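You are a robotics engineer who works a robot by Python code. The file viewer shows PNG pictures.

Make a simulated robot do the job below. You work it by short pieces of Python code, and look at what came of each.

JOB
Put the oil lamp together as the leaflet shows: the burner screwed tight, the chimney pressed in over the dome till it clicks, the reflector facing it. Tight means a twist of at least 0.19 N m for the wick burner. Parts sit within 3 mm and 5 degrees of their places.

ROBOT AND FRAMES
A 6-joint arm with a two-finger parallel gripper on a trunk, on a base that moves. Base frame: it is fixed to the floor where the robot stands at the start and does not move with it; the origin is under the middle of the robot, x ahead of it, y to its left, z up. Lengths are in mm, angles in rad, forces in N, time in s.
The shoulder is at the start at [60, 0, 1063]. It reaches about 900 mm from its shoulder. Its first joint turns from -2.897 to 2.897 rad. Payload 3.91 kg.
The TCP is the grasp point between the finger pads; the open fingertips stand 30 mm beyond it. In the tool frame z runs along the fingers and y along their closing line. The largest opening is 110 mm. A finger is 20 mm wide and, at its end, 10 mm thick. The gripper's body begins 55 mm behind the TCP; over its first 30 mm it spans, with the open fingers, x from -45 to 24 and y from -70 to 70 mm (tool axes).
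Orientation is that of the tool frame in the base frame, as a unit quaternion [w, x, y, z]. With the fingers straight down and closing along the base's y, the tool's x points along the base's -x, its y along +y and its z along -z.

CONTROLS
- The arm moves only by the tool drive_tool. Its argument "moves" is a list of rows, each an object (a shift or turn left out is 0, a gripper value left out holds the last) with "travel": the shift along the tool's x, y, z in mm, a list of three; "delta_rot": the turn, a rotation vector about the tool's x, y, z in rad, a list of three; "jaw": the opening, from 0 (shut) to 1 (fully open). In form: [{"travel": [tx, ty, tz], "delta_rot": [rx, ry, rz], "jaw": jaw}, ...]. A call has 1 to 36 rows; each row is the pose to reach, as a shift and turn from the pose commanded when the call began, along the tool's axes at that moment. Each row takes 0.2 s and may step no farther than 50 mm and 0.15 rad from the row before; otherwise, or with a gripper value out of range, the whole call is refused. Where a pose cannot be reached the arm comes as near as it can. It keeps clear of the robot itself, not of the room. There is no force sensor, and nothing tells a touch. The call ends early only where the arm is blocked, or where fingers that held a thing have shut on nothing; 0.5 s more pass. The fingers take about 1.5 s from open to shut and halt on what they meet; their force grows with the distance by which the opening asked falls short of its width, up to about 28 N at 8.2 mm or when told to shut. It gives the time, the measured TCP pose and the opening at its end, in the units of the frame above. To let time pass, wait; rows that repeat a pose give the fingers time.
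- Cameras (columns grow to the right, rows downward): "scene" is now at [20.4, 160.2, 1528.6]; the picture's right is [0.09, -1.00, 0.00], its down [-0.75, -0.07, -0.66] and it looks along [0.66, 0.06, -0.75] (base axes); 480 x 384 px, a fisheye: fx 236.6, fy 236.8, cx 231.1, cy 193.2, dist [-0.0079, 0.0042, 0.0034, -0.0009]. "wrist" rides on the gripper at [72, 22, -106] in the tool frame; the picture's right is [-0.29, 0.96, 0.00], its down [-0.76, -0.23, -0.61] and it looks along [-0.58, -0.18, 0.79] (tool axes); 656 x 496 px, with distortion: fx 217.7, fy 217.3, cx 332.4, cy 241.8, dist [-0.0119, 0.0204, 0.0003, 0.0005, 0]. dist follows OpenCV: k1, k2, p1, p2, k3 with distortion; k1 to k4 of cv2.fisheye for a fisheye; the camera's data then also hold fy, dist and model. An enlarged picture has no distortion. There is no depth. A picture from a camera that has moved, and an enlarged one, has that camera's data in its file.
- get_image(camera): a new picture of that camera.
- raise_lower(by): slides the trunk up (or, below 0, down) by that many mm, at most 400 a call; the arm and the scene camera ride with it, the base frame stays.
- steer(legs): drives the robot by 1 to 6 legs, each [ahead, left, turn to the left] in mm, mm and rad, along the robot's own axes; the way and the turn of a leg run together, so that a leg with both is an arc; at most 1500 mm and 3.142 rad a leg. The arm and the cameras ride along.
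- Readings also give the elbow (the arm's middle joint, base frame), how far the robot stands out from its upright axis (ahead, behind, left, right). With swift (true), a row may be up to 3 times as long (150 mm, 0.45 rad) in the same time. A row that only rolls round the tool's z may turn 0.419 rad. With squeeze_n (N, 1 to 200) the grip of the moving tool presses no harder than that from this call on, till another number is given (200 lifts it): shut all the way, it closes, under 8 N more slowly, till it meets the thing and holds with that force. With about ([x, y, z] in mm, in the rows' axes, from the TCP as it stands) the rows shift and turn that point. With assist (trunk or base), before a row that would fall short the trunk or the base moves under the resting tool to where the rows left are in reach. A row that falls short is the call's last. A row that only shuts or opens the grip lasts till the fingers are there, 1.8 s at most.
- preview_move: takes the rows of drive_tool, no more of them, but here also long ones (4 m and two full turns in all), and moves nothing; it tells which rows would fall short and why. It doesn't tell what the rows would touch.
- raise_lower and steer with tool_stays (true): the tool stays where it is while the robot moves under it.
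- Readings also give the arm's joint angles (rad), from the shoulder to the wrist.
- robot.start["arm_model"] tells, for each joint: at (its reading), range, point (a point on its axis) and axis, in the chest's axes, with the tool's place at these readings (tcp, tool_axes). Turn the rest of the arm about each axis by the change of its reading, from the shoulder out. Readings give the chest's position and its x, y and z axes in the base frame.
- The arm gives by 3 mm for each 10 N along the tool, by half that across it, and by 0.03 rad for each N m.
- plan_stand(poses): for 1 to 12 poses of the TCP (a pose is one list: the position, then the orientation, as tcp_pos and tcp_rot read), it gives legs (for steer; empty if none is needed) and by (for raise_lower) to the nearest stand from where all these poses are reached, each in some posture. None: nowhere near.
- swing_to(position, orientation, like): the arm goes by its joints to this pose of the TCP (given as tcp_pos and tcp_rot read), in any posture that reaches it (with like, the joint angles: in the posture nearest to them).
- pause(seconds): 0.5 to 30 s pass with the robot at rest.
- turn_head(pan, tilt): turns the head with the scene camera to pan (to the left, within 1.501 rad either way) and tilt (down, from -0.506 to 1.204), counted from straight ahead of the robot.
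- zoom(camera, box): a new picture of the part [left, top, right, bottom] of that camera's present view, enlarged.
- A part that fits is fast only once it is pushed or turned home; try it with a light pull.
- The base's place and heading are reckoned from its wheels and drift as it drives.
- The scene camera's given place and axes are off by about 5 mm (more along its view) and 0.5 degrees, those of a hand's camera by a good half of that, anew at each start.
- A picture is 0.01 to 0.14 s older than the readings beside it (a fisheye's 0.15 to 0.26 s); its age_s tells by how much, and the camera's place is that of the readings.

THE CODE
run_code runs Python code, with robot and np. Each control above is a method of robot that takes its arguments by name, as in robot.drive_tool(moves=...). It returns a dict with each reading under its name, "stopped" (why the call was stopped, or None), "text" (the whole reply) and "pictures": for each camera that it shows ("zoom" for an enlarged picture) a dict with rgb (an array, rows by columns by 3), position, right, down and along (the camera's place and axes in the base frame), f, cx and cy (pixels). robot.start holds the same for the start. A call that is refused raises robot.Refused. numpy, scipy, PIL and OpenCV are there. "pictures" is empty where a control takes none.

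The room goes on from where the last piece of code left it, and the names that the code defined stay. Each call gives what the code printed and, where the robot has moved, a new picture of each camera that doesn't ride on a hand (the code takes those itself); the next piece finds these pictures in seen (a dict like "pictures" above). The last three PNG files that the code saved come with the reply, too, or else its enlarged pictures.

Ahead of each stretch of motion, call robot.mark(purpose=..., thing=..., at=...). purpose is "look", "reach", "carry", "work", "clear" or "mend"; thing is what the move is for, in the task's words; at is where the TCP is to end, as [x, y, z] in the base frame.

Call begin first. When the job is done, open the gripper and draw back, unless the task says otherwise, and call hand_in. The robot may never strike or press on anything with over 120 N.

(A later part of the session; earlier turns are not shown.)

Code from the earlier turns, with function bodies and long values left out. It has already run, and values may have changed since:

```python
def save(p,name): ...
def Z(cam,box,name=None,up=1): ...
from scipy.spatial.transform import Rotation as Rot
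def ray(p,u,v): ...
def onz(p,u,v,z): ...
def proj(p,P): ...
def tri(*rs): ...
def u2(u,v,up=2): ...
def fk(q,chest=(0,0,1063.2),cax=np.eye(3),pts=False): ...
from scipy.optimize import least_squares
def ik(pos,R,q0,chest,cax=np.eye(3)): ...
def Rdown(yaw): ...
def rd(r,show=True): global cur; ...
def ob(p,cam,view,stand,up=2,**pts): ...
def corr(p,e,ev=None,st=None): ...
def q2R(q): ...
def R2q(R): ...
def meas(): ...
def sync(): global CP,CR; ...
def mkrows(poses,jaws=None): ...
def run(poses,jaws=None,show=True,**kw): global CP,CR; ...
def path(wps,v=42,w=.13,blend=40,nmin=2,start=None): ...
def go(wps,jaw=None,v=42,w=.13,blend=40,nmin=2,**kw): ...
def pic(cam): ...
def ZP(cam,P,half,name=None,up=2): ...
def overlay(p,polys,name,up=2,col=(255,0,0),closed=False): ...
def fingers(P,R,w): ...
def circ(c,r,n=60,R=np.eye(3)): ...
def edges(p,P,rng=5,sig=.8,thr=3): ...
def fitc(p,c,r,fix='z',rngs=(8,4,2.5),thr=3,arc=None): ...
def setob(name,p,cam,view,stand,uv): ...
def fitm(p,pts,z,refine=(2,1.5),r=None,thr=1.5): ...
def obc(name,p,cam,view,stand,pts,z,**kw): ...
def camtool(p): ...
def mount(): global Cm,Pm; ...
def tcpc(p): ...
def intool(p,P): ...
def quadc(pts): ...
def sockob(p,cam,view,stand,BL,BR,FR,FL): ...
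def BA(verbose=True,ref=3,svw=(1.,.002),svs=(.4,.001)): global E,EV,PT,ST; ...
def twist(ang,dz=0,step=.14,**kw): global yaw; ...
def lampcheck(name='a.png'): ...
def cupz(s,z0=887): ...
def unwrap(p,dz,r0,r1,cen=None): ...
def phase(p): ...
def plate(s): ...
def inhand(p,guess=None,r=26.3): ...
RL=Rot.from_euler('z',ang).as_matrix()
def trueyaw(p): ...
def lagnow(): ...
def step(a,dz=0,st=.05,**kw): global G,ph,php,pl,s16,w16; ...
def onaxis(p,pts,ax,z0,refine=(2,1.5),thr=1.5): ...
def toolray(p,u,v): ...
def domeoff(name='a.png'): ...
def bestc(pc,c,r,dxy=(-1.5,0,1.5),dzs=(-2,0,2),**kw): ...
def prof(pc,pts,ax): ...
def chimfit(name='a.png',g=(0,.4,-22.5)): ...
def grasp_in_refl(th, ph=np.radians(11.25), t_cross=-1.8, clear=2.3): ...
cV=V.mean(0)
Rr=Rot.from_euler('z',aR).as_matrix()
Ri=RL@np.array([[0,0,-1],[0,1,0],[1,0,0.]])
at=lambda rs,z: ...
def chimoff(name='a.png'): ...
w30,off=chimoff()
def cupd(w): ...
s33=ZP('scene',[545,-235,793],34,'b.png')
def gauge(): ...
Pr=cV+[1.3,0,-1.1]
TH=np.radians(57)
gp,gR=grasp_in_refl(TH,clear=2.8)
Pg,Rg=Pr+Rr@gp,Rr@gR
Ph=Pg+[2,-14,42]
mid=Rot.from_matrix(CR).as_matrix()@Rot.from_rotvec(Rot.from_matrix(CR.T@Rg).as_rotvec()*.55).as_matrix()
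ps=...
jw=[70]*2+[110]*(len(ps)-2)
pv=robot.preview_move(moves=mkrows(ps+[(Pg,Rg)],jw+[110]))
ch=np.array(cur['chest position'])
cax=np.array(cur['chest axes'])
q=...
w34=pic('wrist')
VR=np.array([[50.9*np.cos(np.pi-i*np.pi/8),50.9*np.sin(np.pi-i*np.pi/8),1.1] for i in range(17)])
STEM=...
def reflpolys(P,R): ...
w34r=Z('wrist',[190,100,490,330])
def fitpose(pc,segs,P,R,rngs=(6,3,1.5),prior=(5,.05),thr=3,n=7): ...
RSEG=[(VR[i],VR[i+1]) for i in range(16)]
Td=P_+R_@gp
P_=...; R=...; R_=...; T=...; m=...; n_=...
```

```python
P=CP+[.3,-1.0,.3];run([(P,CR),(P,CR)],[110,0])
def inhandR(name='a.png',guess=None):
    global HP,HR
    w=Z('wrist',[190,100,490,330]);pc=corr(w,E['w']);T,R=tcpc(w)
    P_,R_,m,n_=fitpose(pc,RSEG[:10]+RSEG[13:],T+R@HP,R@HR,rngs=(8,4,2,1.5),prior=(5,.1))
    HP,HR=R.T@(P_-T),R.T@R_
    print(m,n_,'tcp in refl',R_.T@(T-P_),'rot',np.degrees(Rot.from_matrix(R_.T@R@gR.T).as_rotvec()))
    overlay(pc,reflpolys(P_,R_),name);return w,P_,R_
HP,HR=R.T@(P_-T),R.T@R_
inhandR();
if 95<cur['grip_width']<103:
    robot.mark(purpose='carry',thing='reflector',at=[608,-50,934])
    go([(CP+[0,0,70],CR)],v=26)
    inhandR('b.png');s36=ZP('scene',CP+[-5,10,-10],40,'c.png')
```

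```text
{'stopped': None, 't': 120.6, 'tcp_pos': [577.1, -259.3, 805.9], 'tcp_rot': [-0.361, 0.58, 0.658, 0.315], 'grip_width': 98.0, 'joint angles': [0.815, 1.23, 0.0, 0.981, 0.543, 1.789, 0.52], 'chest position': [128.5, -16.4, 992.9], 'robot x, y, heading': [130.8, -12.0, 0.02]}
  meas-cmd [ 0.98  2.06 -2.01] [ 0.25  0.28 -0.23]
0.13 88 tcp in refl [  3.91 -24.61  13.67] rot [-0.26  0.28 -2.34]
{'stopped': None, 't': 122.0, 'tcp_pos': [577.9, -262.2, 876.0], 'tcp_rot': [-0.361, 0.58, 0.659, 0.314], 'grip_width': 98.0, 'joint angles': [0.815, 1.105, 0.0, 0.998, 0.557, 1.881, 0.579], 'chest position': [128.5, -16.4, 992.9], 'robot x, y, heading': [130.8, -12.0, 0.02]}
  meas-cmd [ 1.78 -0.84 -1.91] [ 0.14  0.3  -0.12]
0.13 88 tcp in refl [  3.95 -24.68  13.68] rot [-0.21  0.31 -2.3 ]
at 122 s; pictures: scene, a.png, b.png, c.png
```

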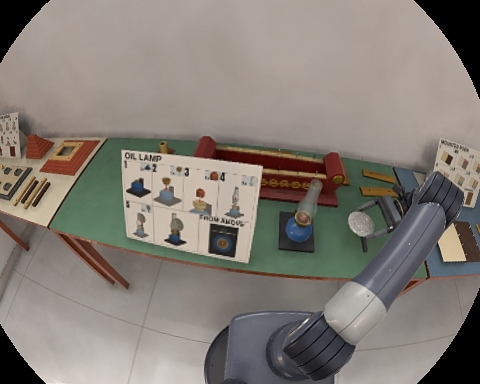

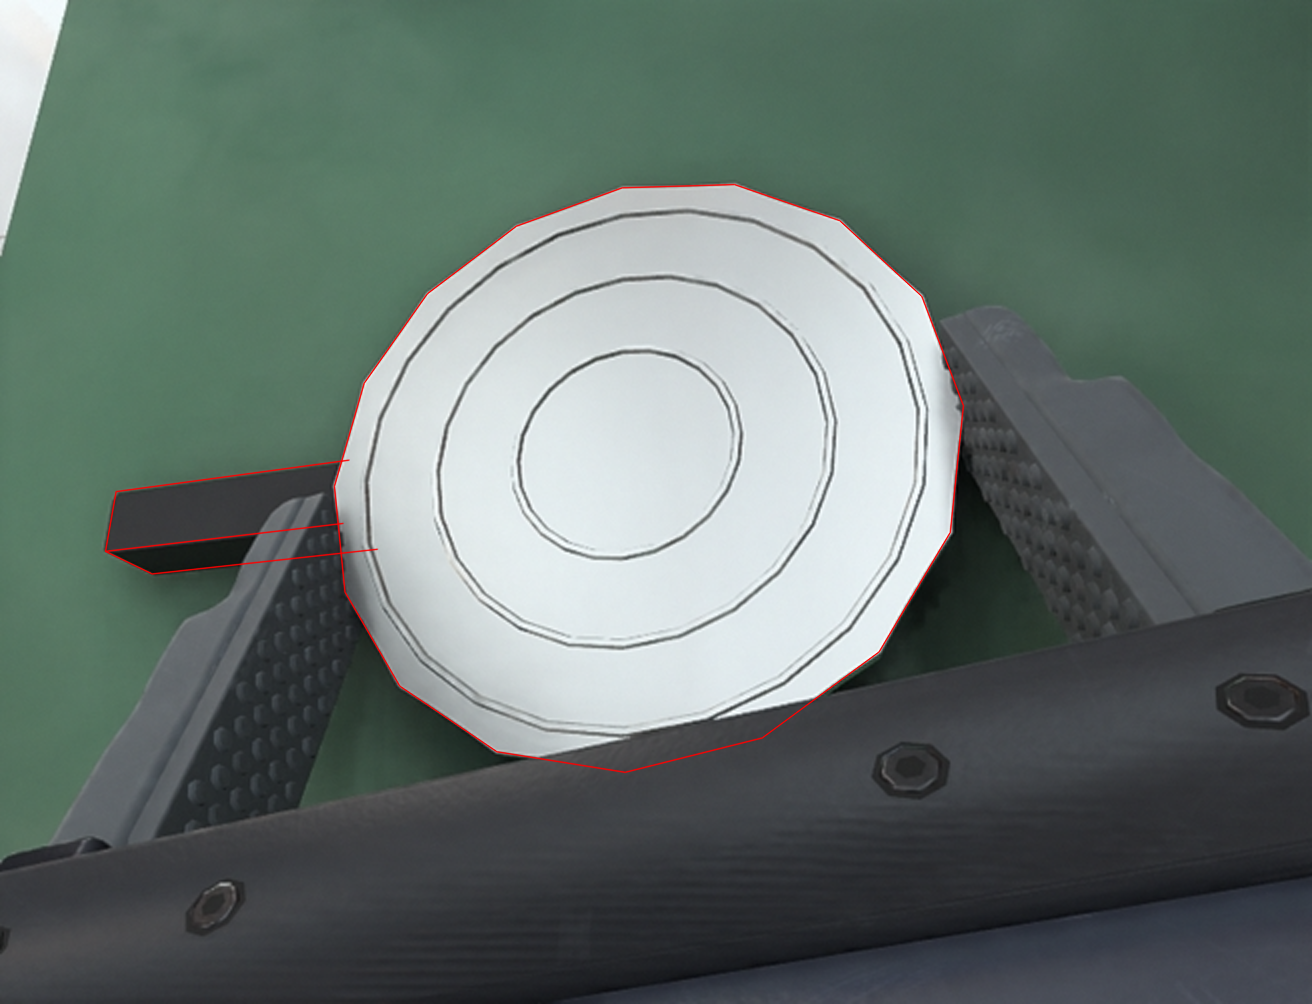

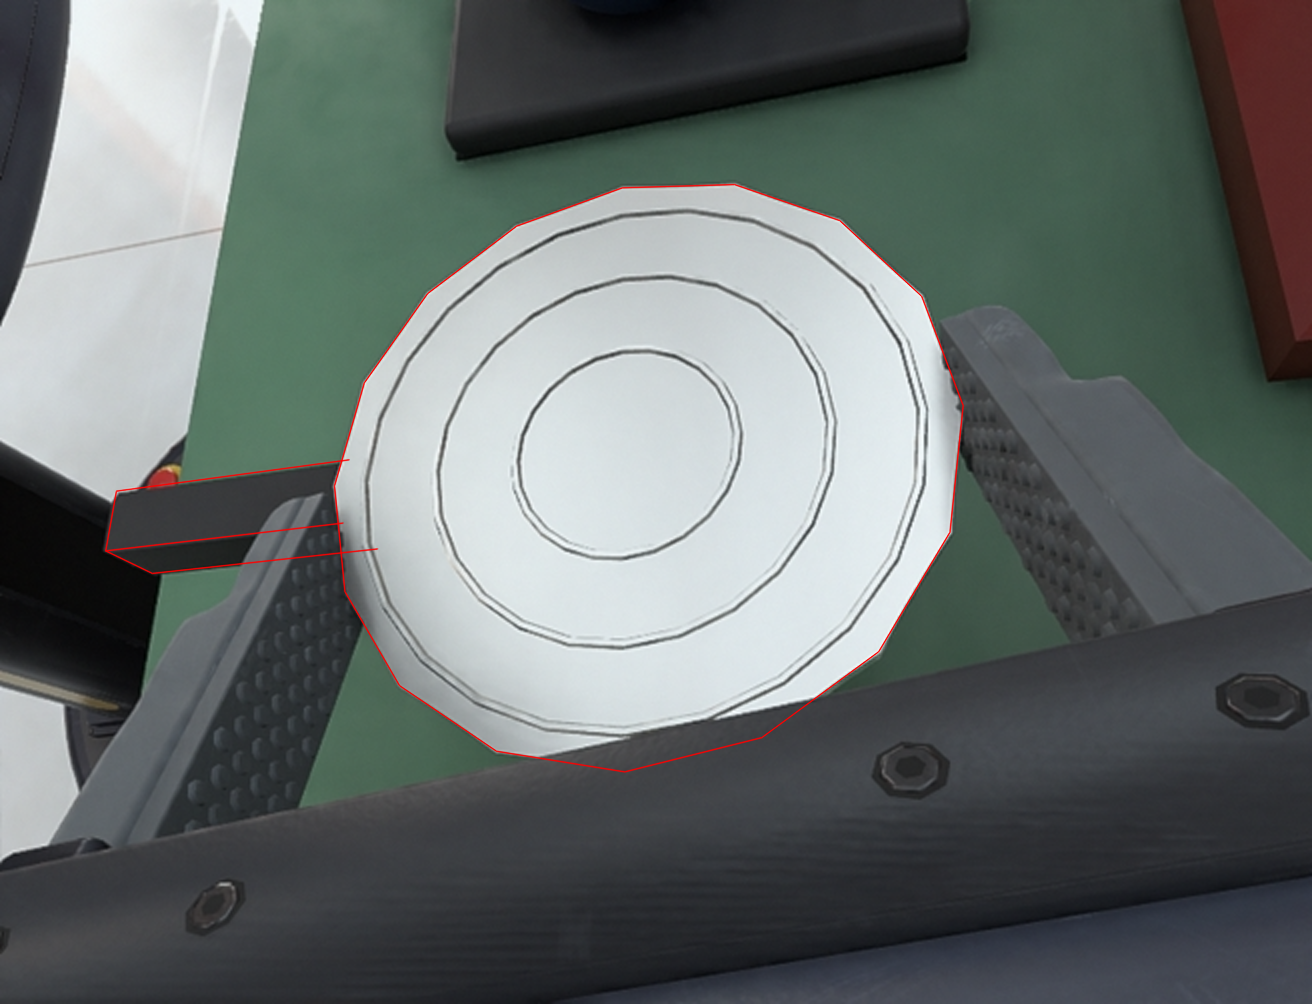

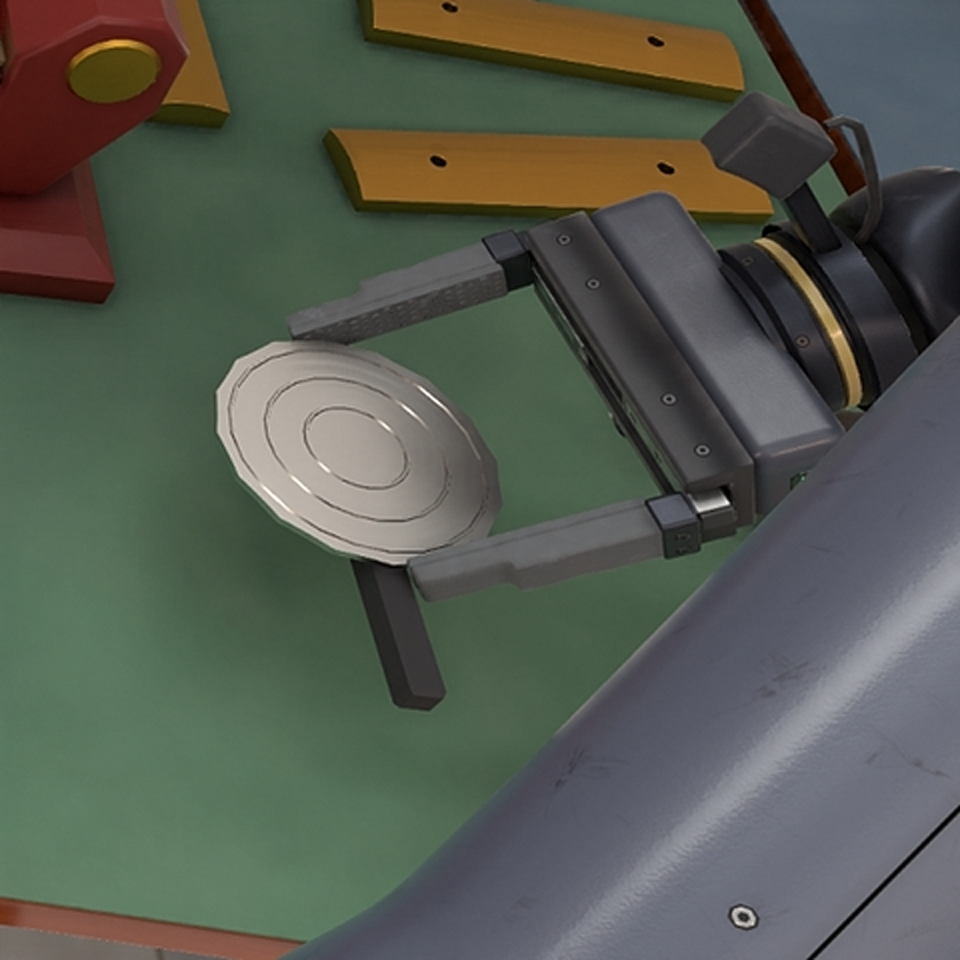

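```python
def box(x,y,z,s=5):
    g=[np.linspace(a,b,max(2,int((b-a)/s)+1)) for a,b in(x,y,z)];return np.stack(np.meshgrid(*g),-1).reshape(-1,3)
def hand(w):
    L={}
    for s_,nm in((1,'f+'),(-1,'f-')):
        a=np.vstack([box((-10,10),(w/2,w/2+10),(5,30),2.5),box((-11,11),(w/2,w/2+16),(-55,5),3)]);a[:,1]*=s_;L[nm]=a
    L['body']=np.vstack([box((-24,24),(-72,72),(-115,-55)),box((-47,-20),(-22,22),(-115,-58))]);L['cam']=box((58,104),(2,48),(-138,-92));L['wrist']=box((-52,52),(-52,52),(-260,-115),10)
    return L
rp=np.vstack([circ([0,0,0],51,64),box((-100,0),(-6,6),(-13,-1),4)])
LC=np.array([567.3,-24.6]);SK=LC+[62.2,-2.8]
pz=[791,810,838,854,866,867,882,883,888,915,939,972,1031];prr=[30,42.5,42.5,18,18,26.3,26.3,21,21,29.6,29.6,17.7,16]
def dlamp(X):
    r=np.linalg.norm(X[:,:2]-LC,axis=1)-np.interp(X[:,2],pz,prr);up=np.maximum(X[:,2]-1031,0);return np.where(up>0,np.hypot(np.maximum(r,0),up),r).min()
def dbox(X,lo,hi): return np.linalg.norm(np.maximum(np.maximum(np.array(lo)-X,X-np.array(hi)),0),axis=1).min()
def clear(P,R,w=98,refl=True):
    L=hand(w)
    if refl: L['refl']=rp@HR.T+HP
    out={}
    for k,a in L.items():
        X=a@R.T+P;out[k]=[int(round(v)) for v in(dlamp(X),dbox(X,[*(SK-11),780],[*(SK+11),859.4]),dbox(X,[715,-225,780],[950,400,960]),X[:,2].min()-780)]
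    return out
def toolfor(Pd,Rd): R=Rd@HR.T;return np.array(Pd)-R@HP,R
Pi=np.r_[SK,859.4]+RL@[-7.2,0,100]
hov=toolfor(Pi+[0,0,12],Ri);via=toolfor(Pi+[4,-125,24],Ri)
ps=path([via,(hov[0]+[0,-10,8],hov[1]),hov],v=30,w=.115,blend=22);print(len(ps))
q=cur['joint angles']
for P,R in ps[1::2]+[ps[-1],toolfor(Pi-[0,0,15],Ri),toolfor(Pi-[0,0,30],Ri),toolfor(Pi-[0,0,35],Ri)]:
    q,e=ik(P,R,q,ch,cax);print(P.round(),q,clear(P,R))
print(robot.preview_move(moves=mkrows(ps+[toolfor(Pi-[0,0,35],Ri)]))['text'])
pc=corr(w30,E['w']);o,d=ray(pc,*u2(903,256));c_=onz(pc,*u2(935,303),859.4);t=((c_[:2]-o[:2])@d[:2])/(d[:2]@d[:2]);print('seam',o+t*d)
```

```text
20
[ 579. -254.  887.] [0.82 1.04 0.   1.07 0.6  1.82 0.47] {'f+': [178, 180, 74, 88], 'f-': [183, 213, 184, 75], 'body': [232, 255, 85, 98], 'cam': [231, 285, 122, 206], 'wrist': [278, 310, 133, 122], 'refl': [128, 145, 87, 67]}
[ 584. -242.  902.] [0.83 0.96 0.   1.18 0.69 1.72 0.28] {'f+': [163, 174, 67, 115], 'f-': [170, 198, 171, 78], 'body': [225, 254, 87, 111], 'cam': [215, 287, 138, 218], 'wrist': [263, 311, 142, 130], 'refl': [120, 135, 81, 61]}
[ 589. -230.  918.] [0.85 0.89 0.   1.28 0.79 1.65 0.09] {'f+': [151, 173, 65, 141], 'f-': [157, 183, 156, 84], 'body': [216, 251, 85, 113], 'cam': [203, 287, 158, 226], 'wrist': [249, 310, 145, 137], 'refl': [107, 127, 78, 59]}
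[ 594. -218.  933.] [ 0.85  0.84  0.    1.37  0.91  1.59 -0.12] {'f+': [147, 174, 64, 168], 'f-': [147, 169, 139, 92], 'body': [204, 246, 92, 116], 'cam': [194, 283, 177, 229], 'wrist': [236, 305, 146, 144], 'refl': [93, 120, 77, 60]}
[ 599. -207.  948.] [ 0.86  0.8   0.    1.45  1.03  1.57 -0.33] {'f+': [141, 179, 68, 193], 'f-': [135, 156, 122, 103], 'body': [189, 237, 108, 122], 'cam': [186, 276, 193, 229], 'wrist': [226, 296, 151, 152], 'refl': [85, 116, 81, 66]}
[ 604. -195.  964.] [ 0.86  0.78  0.    1.52  1.15  1.56 -0.55] {'f+': [129, 186, 81, 218], 'f-': [121, 144, 105, 117], 'body': [176, 223, 109, 129], 'cam': [179, 267, 206, 226], 'wrist': [216, 281, 157, 160], 'refl': [78, 113, 86, 77]}
[ 609. -183.  979.] [ 0.85  0.77  0.    1.57  1.27  1.59 -0.77] {'f+': [117, 194, 96, 241], 'f-': [113, 136, 88, 134], 'body': [164, 207, 109, 139], 'cam': [172, 256, 209, 220], 'wrist': [206, 264, 156, 170], 'refl': [79, 115, 80, 92]}
[ 610. -141.  986.] [ 0.79  0.72  0.    1.69  1.38  1.56 -0.93] {'f+': [78, 182, 106, 250], 'f-': [78, 104, 80, 140], 'body': [123, 168, 102, 140], 'cam': [139, 225, 208, 212], 'wrist': [168, 226, 137, 166], 'refl': [54, 76, 77, 102]}
[608. -84. 984.] [ 0.69  0.66  0.    1.83  1.46  1.49 -1.  ] {'f+': [38, 169, 106, 248], 'f-': [33, 67, 82, 138], 'body': [67, 122, 103, 138], 'cam': [94, 194, 210, 210], 'wrist': [117, 186, 132, 164], 'refl': [28, 26, 79, 100]}
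[608. -51. 975.] [ 0.62  0.65  0.    1.9   1.52  1.44 -1.06] {'f+': [17, 160, 101, 239], 'f-': [12, 53, 82, 130], 'body': [34, 96, 103, 130], 'cam': [68, 176, 210, 201], 'wrist': [90, 159, 133, 155], 'refl': [26, 12, 79, 91]}
[608. -51. 975.] [ 0.62  0.65  0.    1.9   1.52  1.44 -1.06] {'f+': [17, 160, 101, 239], 'f-': [12, 53, 82, 130], 'body': [34, 96, 103, 130], 'cam': [68, 176, 210, 201], 'wrist': [90, 159, 133, 155], 'refl': [26, 12, 79, 91]}
[608. -51. 948.] [ 0.62  0.73  0.    1.9   1.53  1.44 -1.13] {'f+': [15, 133, 88, 212], 'f-': [17, 26, 82, 103], 'body': [31, 85, 103, 103], 'cam': [67, 158, 208, 174], 'wrist': [86, 147, 132, 128], 'refl': [23, 0, 79, 64]}
[608. -51. 933.] [ 0.62  0.77  0.    1.89  1.54  1.44 -1.17] {'f+': [15, 118, 83, 197], 'f-': [15, 11, 82, 88], 'body': [28, 81, 103, 88], 'cam': [62, 149, 208, 159], 'wrist': [84, 143, 132, 113], 'refl': [14, 0, 79, 49]}
[608. -51. 928.] [ 0.62  0.79  0.    1.89  1.54  1.44 -1.18] {'f+': [15, 113, 82, 192], 'f-': [15, 6, 82, 83], 'body': [27, 81, 103, 83], 'cam': [60, 146, 208, 154], 'wrist': [83, 142, 132, 108], 'refl': [14, 0, 79, 44]}
every row is in reach
seam [618.64 -15.84 829.5 ]
at 122 s; pictures: scene
```

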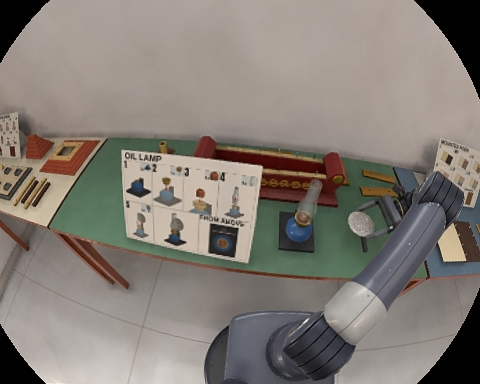

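```python
robot.mark(purpose='carry',thing='reflector',at=[608,-51,933])
run(ps)
w37,P_,R_=inhandR('a.png')
w37f=pic('wrist')
sq=lambda h,z:np.array([[h,h,z],[h,-h,z],[-h,-h,z],[-h,h,z],[h,h,z]],float)
def sockpolys(P,R): return [a@R.T+P for a in(sq(11,0),sq(8.5,0),np.array([[-11,11,0],[-11,11,-30],[-11,-11,-30],[-11,-11,0],[11,-11,0],[11,-11,-30],[-11,-11,-30.]]))]
w37k=ZP('wrist',np.r_[SK,865],58);overlay(corr(w37k,E['w']),reflpolys(P_,R_)+sockpolys(np.r_[SK,859.4],RL),'b.png')
s37=ZP('scene',np.r_[SK,885],36,'c.png')
```

```text
{'stopped': None, 't': 126.4, 'tcp_pos': [608.7, -52.0, 974.7], 'tcp_rot': [0.228, 0.205, 0.722, 0.62], 'grip_width': 98.0, 'joint angles': [0.613, 0.665, 0.0, 1.894, 1.531, 1.442, -1.058], 'chest position': [129.5, -15.8, 992.9], 'robot x, y, heading': [130.8, -12.0, 0.02]}
  meas-cmd [ 1.14 -0.86 -0.65] [ 0.48  0.02 -0.07]
0.14 85 tcp in refl [  4.05 -24.71  13.72] rot [-0.27  0.35 -2.21]
at 126 s; pictures: scene, a.png, b.png, c.png
```

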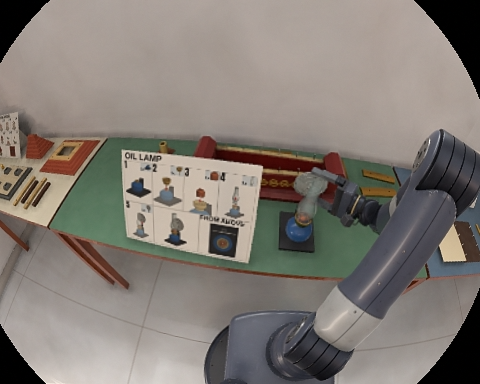

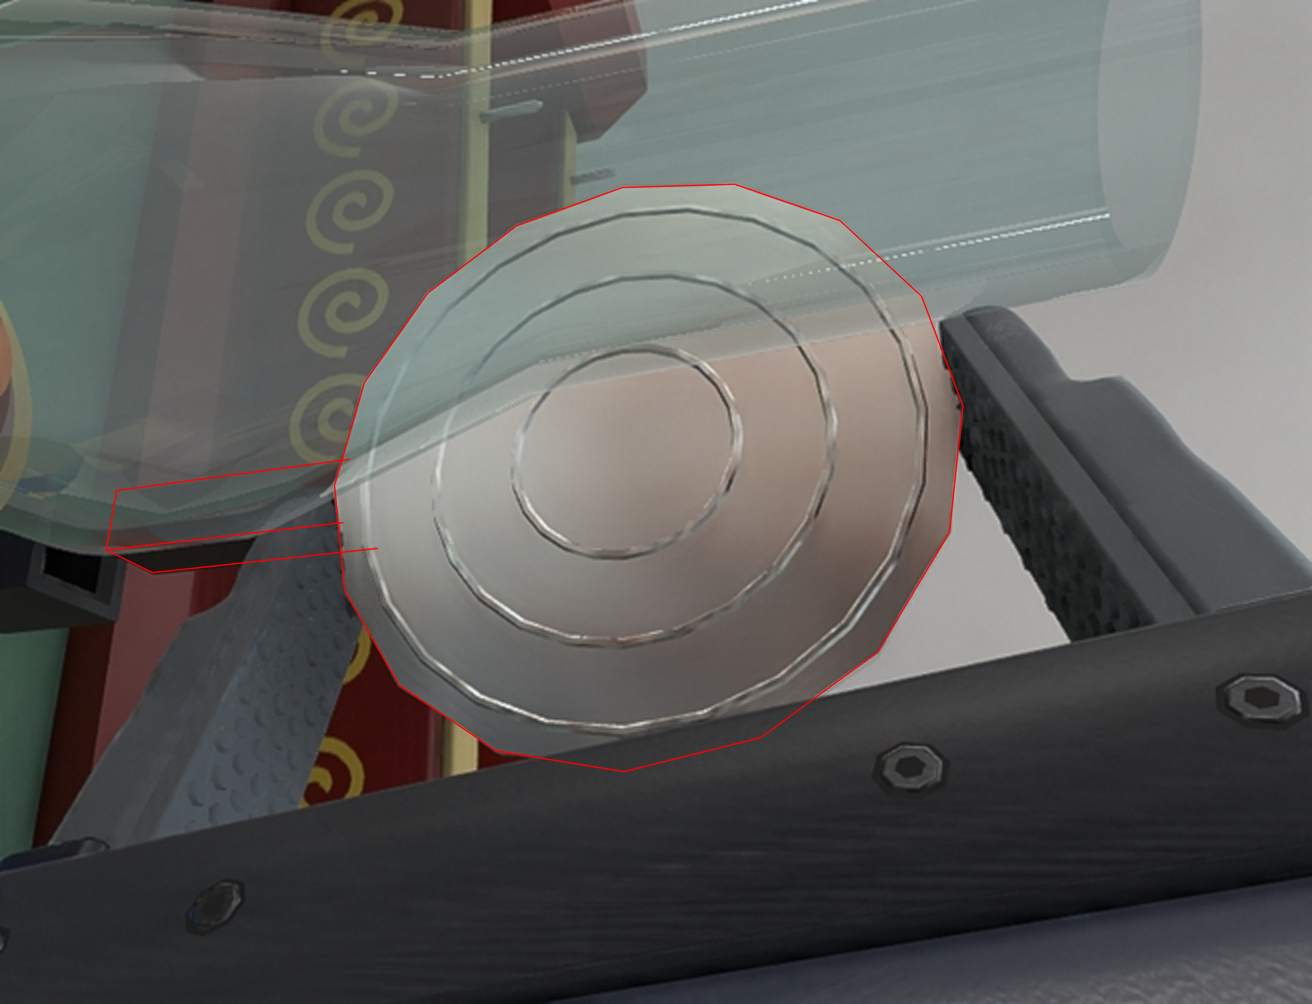

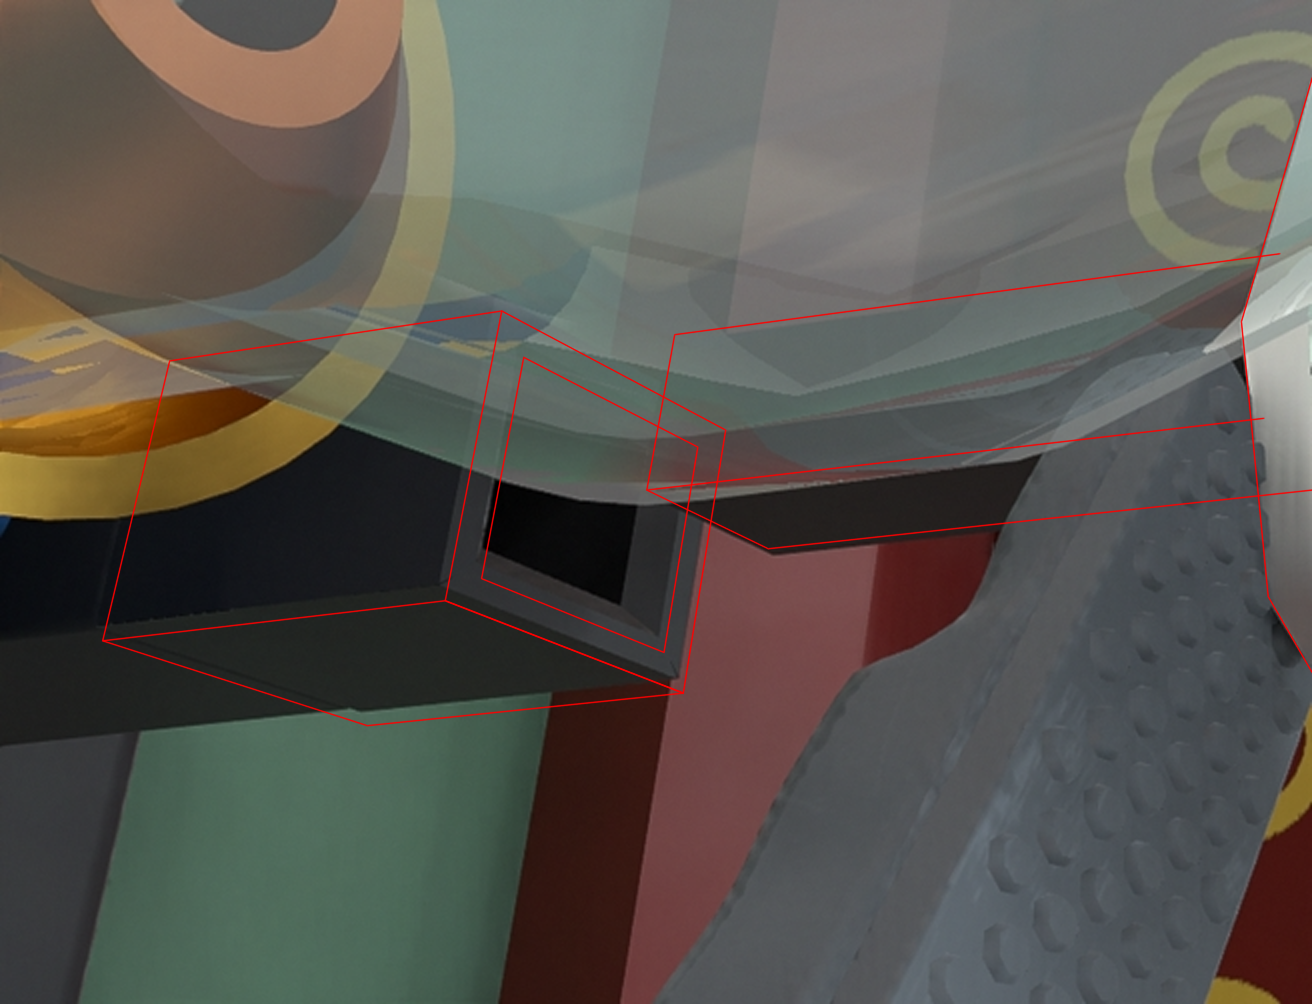

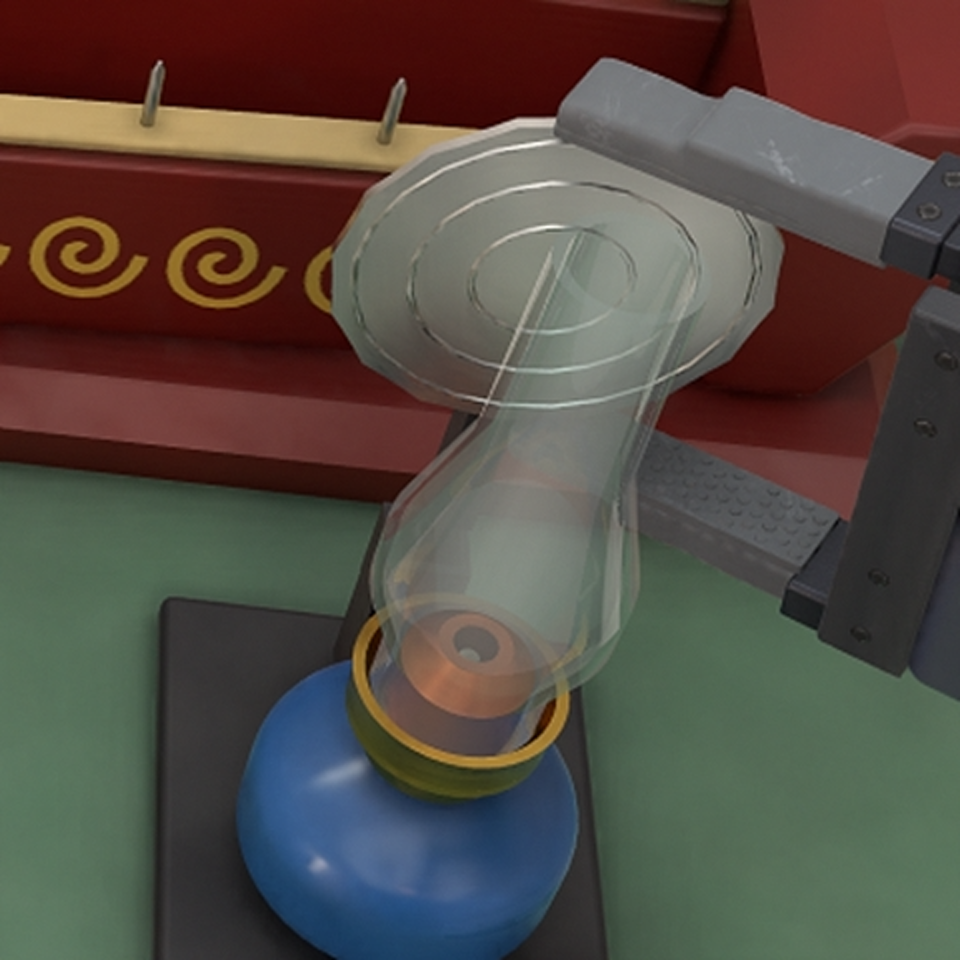

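```python
def fitmulti(items,P,R,rngs=(10,4,2),prior=(4,.004),n=5):
    P=np.array(P,float);P0,R0=P.copy(),R.copy()
    for rng in rngs:
        D_=[]
        for pc,segs,thr in items:
            A=[];B=[];Q=[]
            for a,b in segs:
                for q in edges(pc,(np.linspace(a,b,n+2)[1:-1])@R.T+P,rng,thr=thr): A.append(a);B.append(b);Q.append(q)
            if Q: D_.append((pc,*map(np.array,(A,B,Q))))
        def f(x):
            R_=Rot.from_rotvec(x[3:]).as_matrix()@R0;r=[]
            for pc,A,B,Q in D_:
                a=proj(pc,A@R_.T+P0+x[:3]);b=proj(pc,B@R_.T+P0+x[:3]);d=b-a;d/=np.linalg.norm(d,axis=1,keepdims=True);r.append(d[:,0]*(Q-a)[:,1]-d[:,1]*(Q-a)[:,0])
            return np.r_[np.concatenate(r),.5*x[:3]/prior[0],np.tile(.25*x[3:]/prior[1],16)]
        s=least_squares(f,np.r_[P-P0,Rot.from_matrix(R@R0.T).as_rotvec()],loss='cauchy',f_scale=.5 if rng<5 else 2,x_scale=[1,1,1,.01,.01,.01])
        P=P0+s.x[:3];R=Rot.from_rotvec(s.x[3:]).as_matrix()@R0
    return P,R,round(float(np.median(abs(s.fun))),2),[len(d[3]) for d in D_]
seg=lambda a:[(a[i],a[i+1]) for i in range(len(a)-1)]
cupc=np.array([-62.27,0,23.3]);CSEG=seg(circ(cupc,26.27,49))+seg(circ(cupc,23.25,49))
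KSEG=seg(np.linspace([11,-11,0],[11,2,0],4))+seg(np.linspace([11,-11,0],[11,-11,-28],5))+seg(np.linspace([-11,-11,0],[11,-11,0],4))+seg(np.linspace([-11,-11,0],[-11,-3,0],3))+seg(np.linspace([-11,-11,0],[-11,-11,-28],5))
TIP=np.array([-100,0,-7.2])
def lampfit(P0):
    wk=ZP('wrist',np.r_[SK,862],58);wc=ZP('wrist',np.r_[LC,880],100)
    k,c=corr(wk,E['w']),corr(wc,E['w'])
    P,R,m,n_=fitmulti([(k,KSEG,1.2),(c,CSEG,2)],P0,RL);print('lamp',P,np.degrees(Rot.from_matrix(R@RL.T).as_rotvec()),m,n_)
    T,Rt=tcpc(wk);Pd,Rd=T+Rt@HP,Rt@HR
    print('tip in socket frame',R.T@(Pd+Rd@TIP-P),'rot err',np.degrees(Rot.from_matrix(Rd@(R@RL.T@Ri).T).as_rotvec()))
    overlay(k,reflpolys(Pd,Rd)+sockpolys(P,R),'a.png');overlay(c,[circ(cupc,26.27)@R.T+P,circ(cupc,23.25)@R.T+P]+sockpolys(P,R),'b.png')
    return P,R,Pd,Rd
PL,RLf,Pd,Rd=lampfit(np.r_[SK+[-.5,1.3],859.2])
```

```text
lamp [629.23 -26.34 859.09] [0.02 0.14 0.09] 0.2 [78, 461]
tip in socket frame [-0.74  2.42 10.01] rot err [ 0.49 -0.04 -0.14]
at 126 s; pictures: a.png, b.png
```

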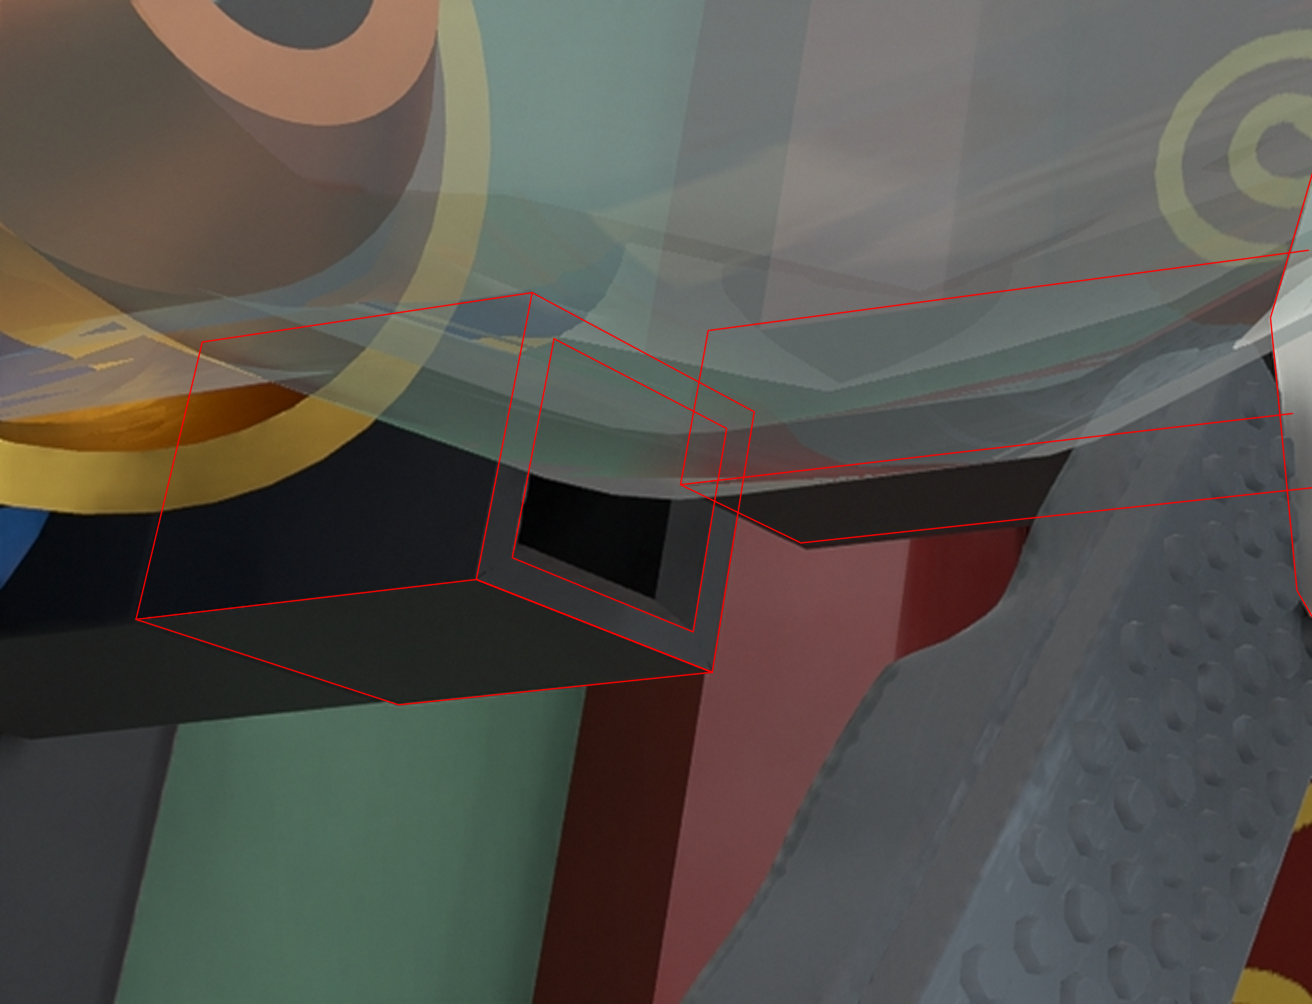

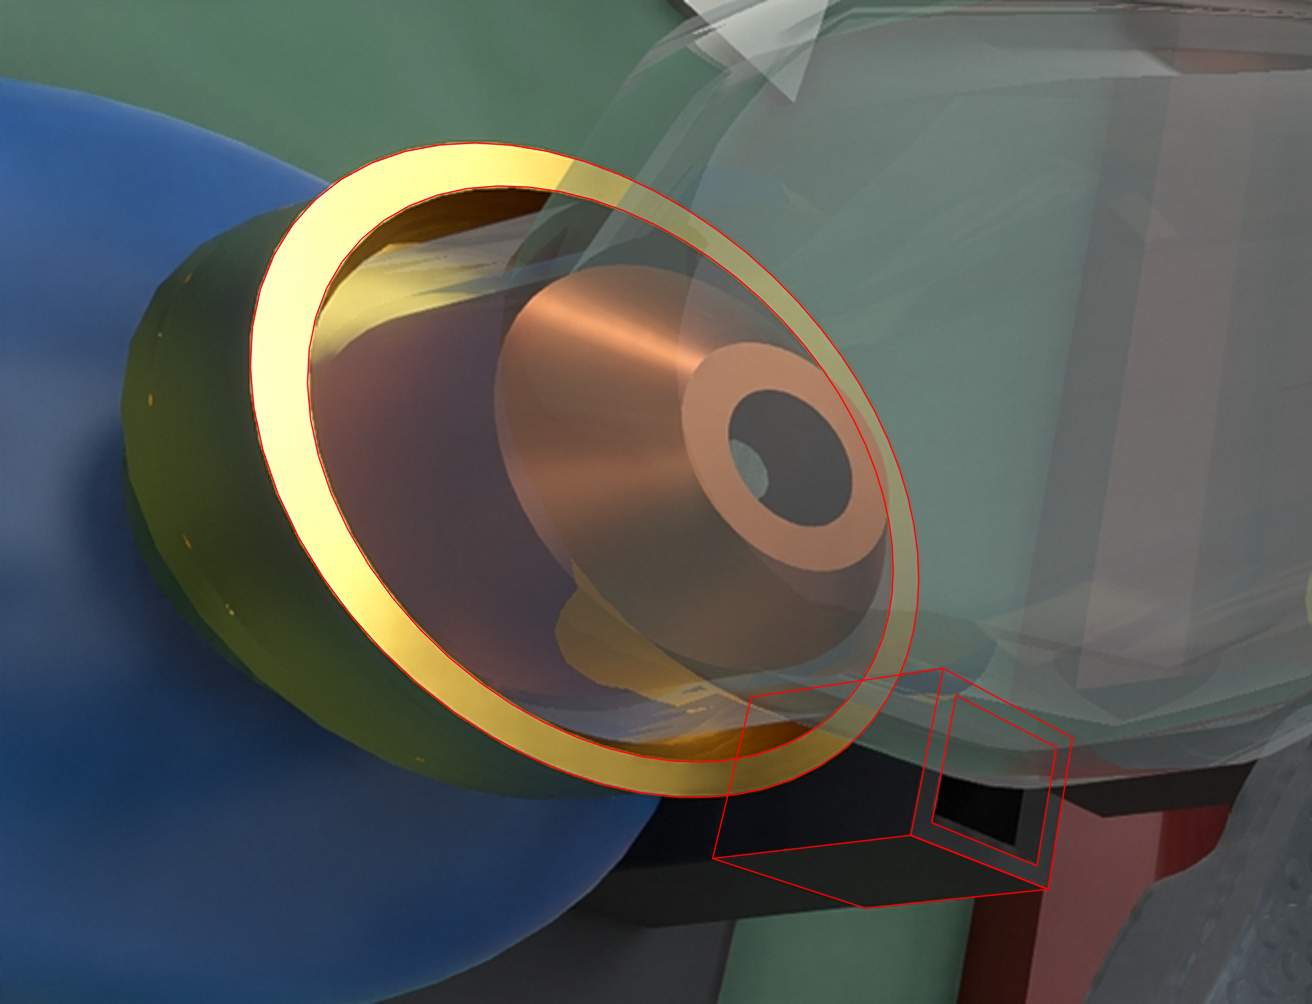

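```python
TIP=np.array([-100,-.2,-7.5])
def correct(PL,RLf,Pd,Rd,ztip,rot=True):
    dR=(RLf@RL.T@Ri)@Rd.T if rot else np.eye(3);tip=Pd+Rd@TIP;tgt=PL+[0,0,ztip]
    ctip=CP+CR@(HP+HR@TIP)
    return ctip+(tgt-tip)+dR@(CP-ctip),dR@CR
P,R=correct(PL,RLf,Pd,Rd,1.5);print(P-CP)
go([(P,R)],v=6)
PL,RLf,Pd,Rd=lampfit(PL)
```

```text
[ 0.45 -1.39 -8.3 ]
{'stopped': None, 't': 127.3, 'tcp_pos': [609.3, -52.1, 966.4], 'tcp_rot': [0.228, 0.204, 0.726, 0.616], 'grip_width': 98.0, 'joint angles': [0.614, 0.682, 0.0, 1.89, 1.527, 1.436, -1.079], 'chest position': [129.5, -15.9, 992.9], 'robot x, y, heading': [130.8, -12.0, 0.02]}
  meas-cmd [ 1.29  0.43 -0.66] [ 0.33  0.11 -0.13]
lamp [630.59 -26.83 859.86] [0.11 0.06 0.21] 0.2 [73, 452]
tip in socket frame [-0.09 -0.26  2.41] rot err [-0.03 -0.07 -0.12]
at 127 s; pictures: scene, a.png, b.png
```

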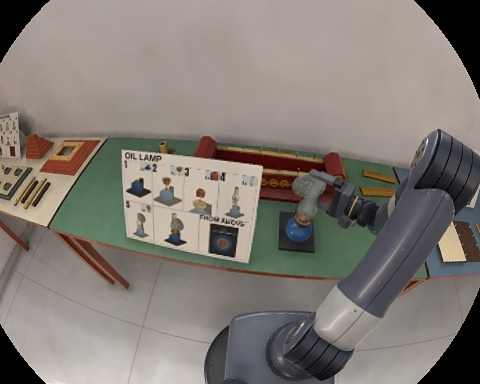

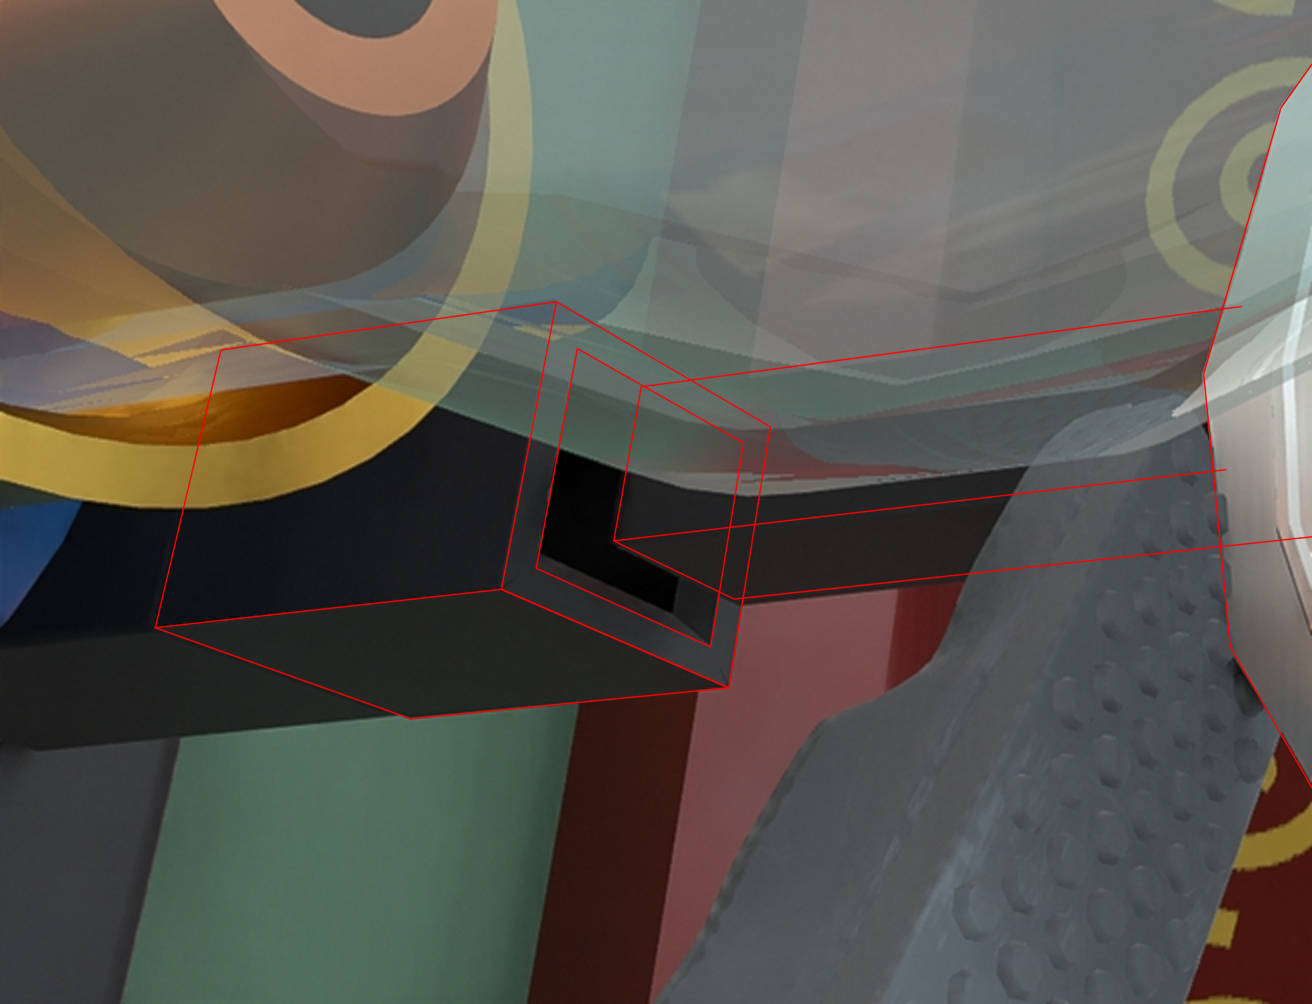

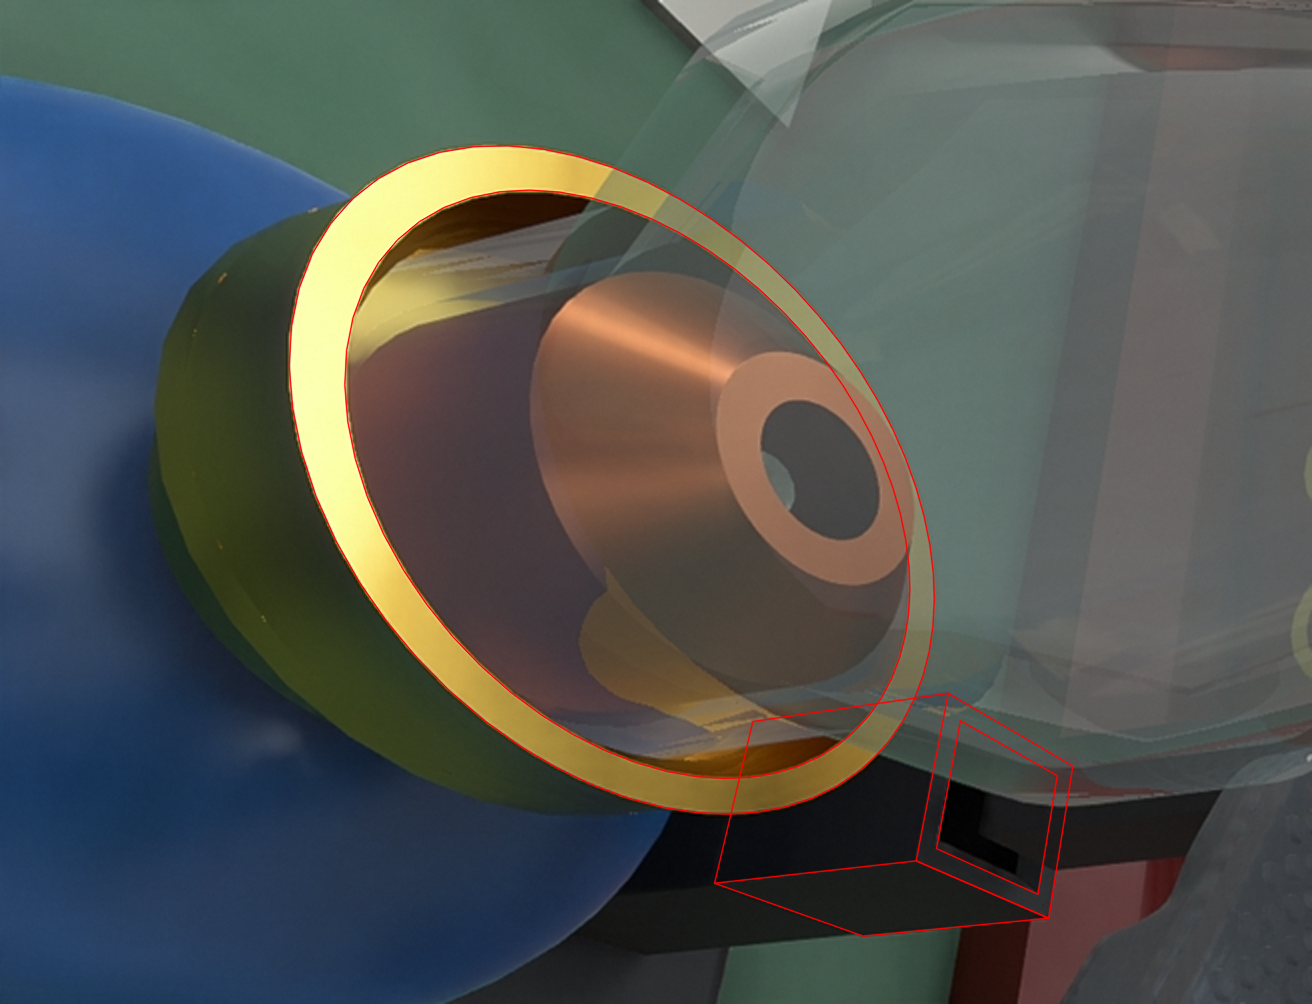

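```python
robot.mark(purpose='work',thing='reflector',at=[608,-52,934])
go([(CP+[0,.1,-33.4],CR)],v=7)
_=inhandR('c.png')
PL,RLf,Pd,Rd=lampfit(np.array([629.9,-26.6,859.4]))
```

```text
{'stopped': None, 't': 128.9, 'tcp_pos': [608.4, -52.9, 932.9], 'tcp_rot': [0.228, 0.203, 0.725, 0.617], 'grip_width': 98.0, 'joint angles': [0.613, 0.777, 0.0, 1.887, 1.541, 1.435, -1.169], 'chest position': [129.4, -15.9, 993.0], 'robot x, y, heading': [130.8, -12.0, 0.02]}
  meas-cmd [ 0.39 -0.47 -0.76] [ 0.46 -0.01 -0.04]
0.12 83 tcp in refl [  4.09 -24.67  13.7 ] rot [-0.29  0.41 -2.16]
lamp [630.18 -27.94 859.21] [0.04 0.06 0.15] 0.2 [48, 388]
tip in socket frame [  0.07   0.42 -30.14] rot err [ 0.12 -0.19 -0.07]
at 129 s; pictures: scene, c.png, a.png, b.png
```

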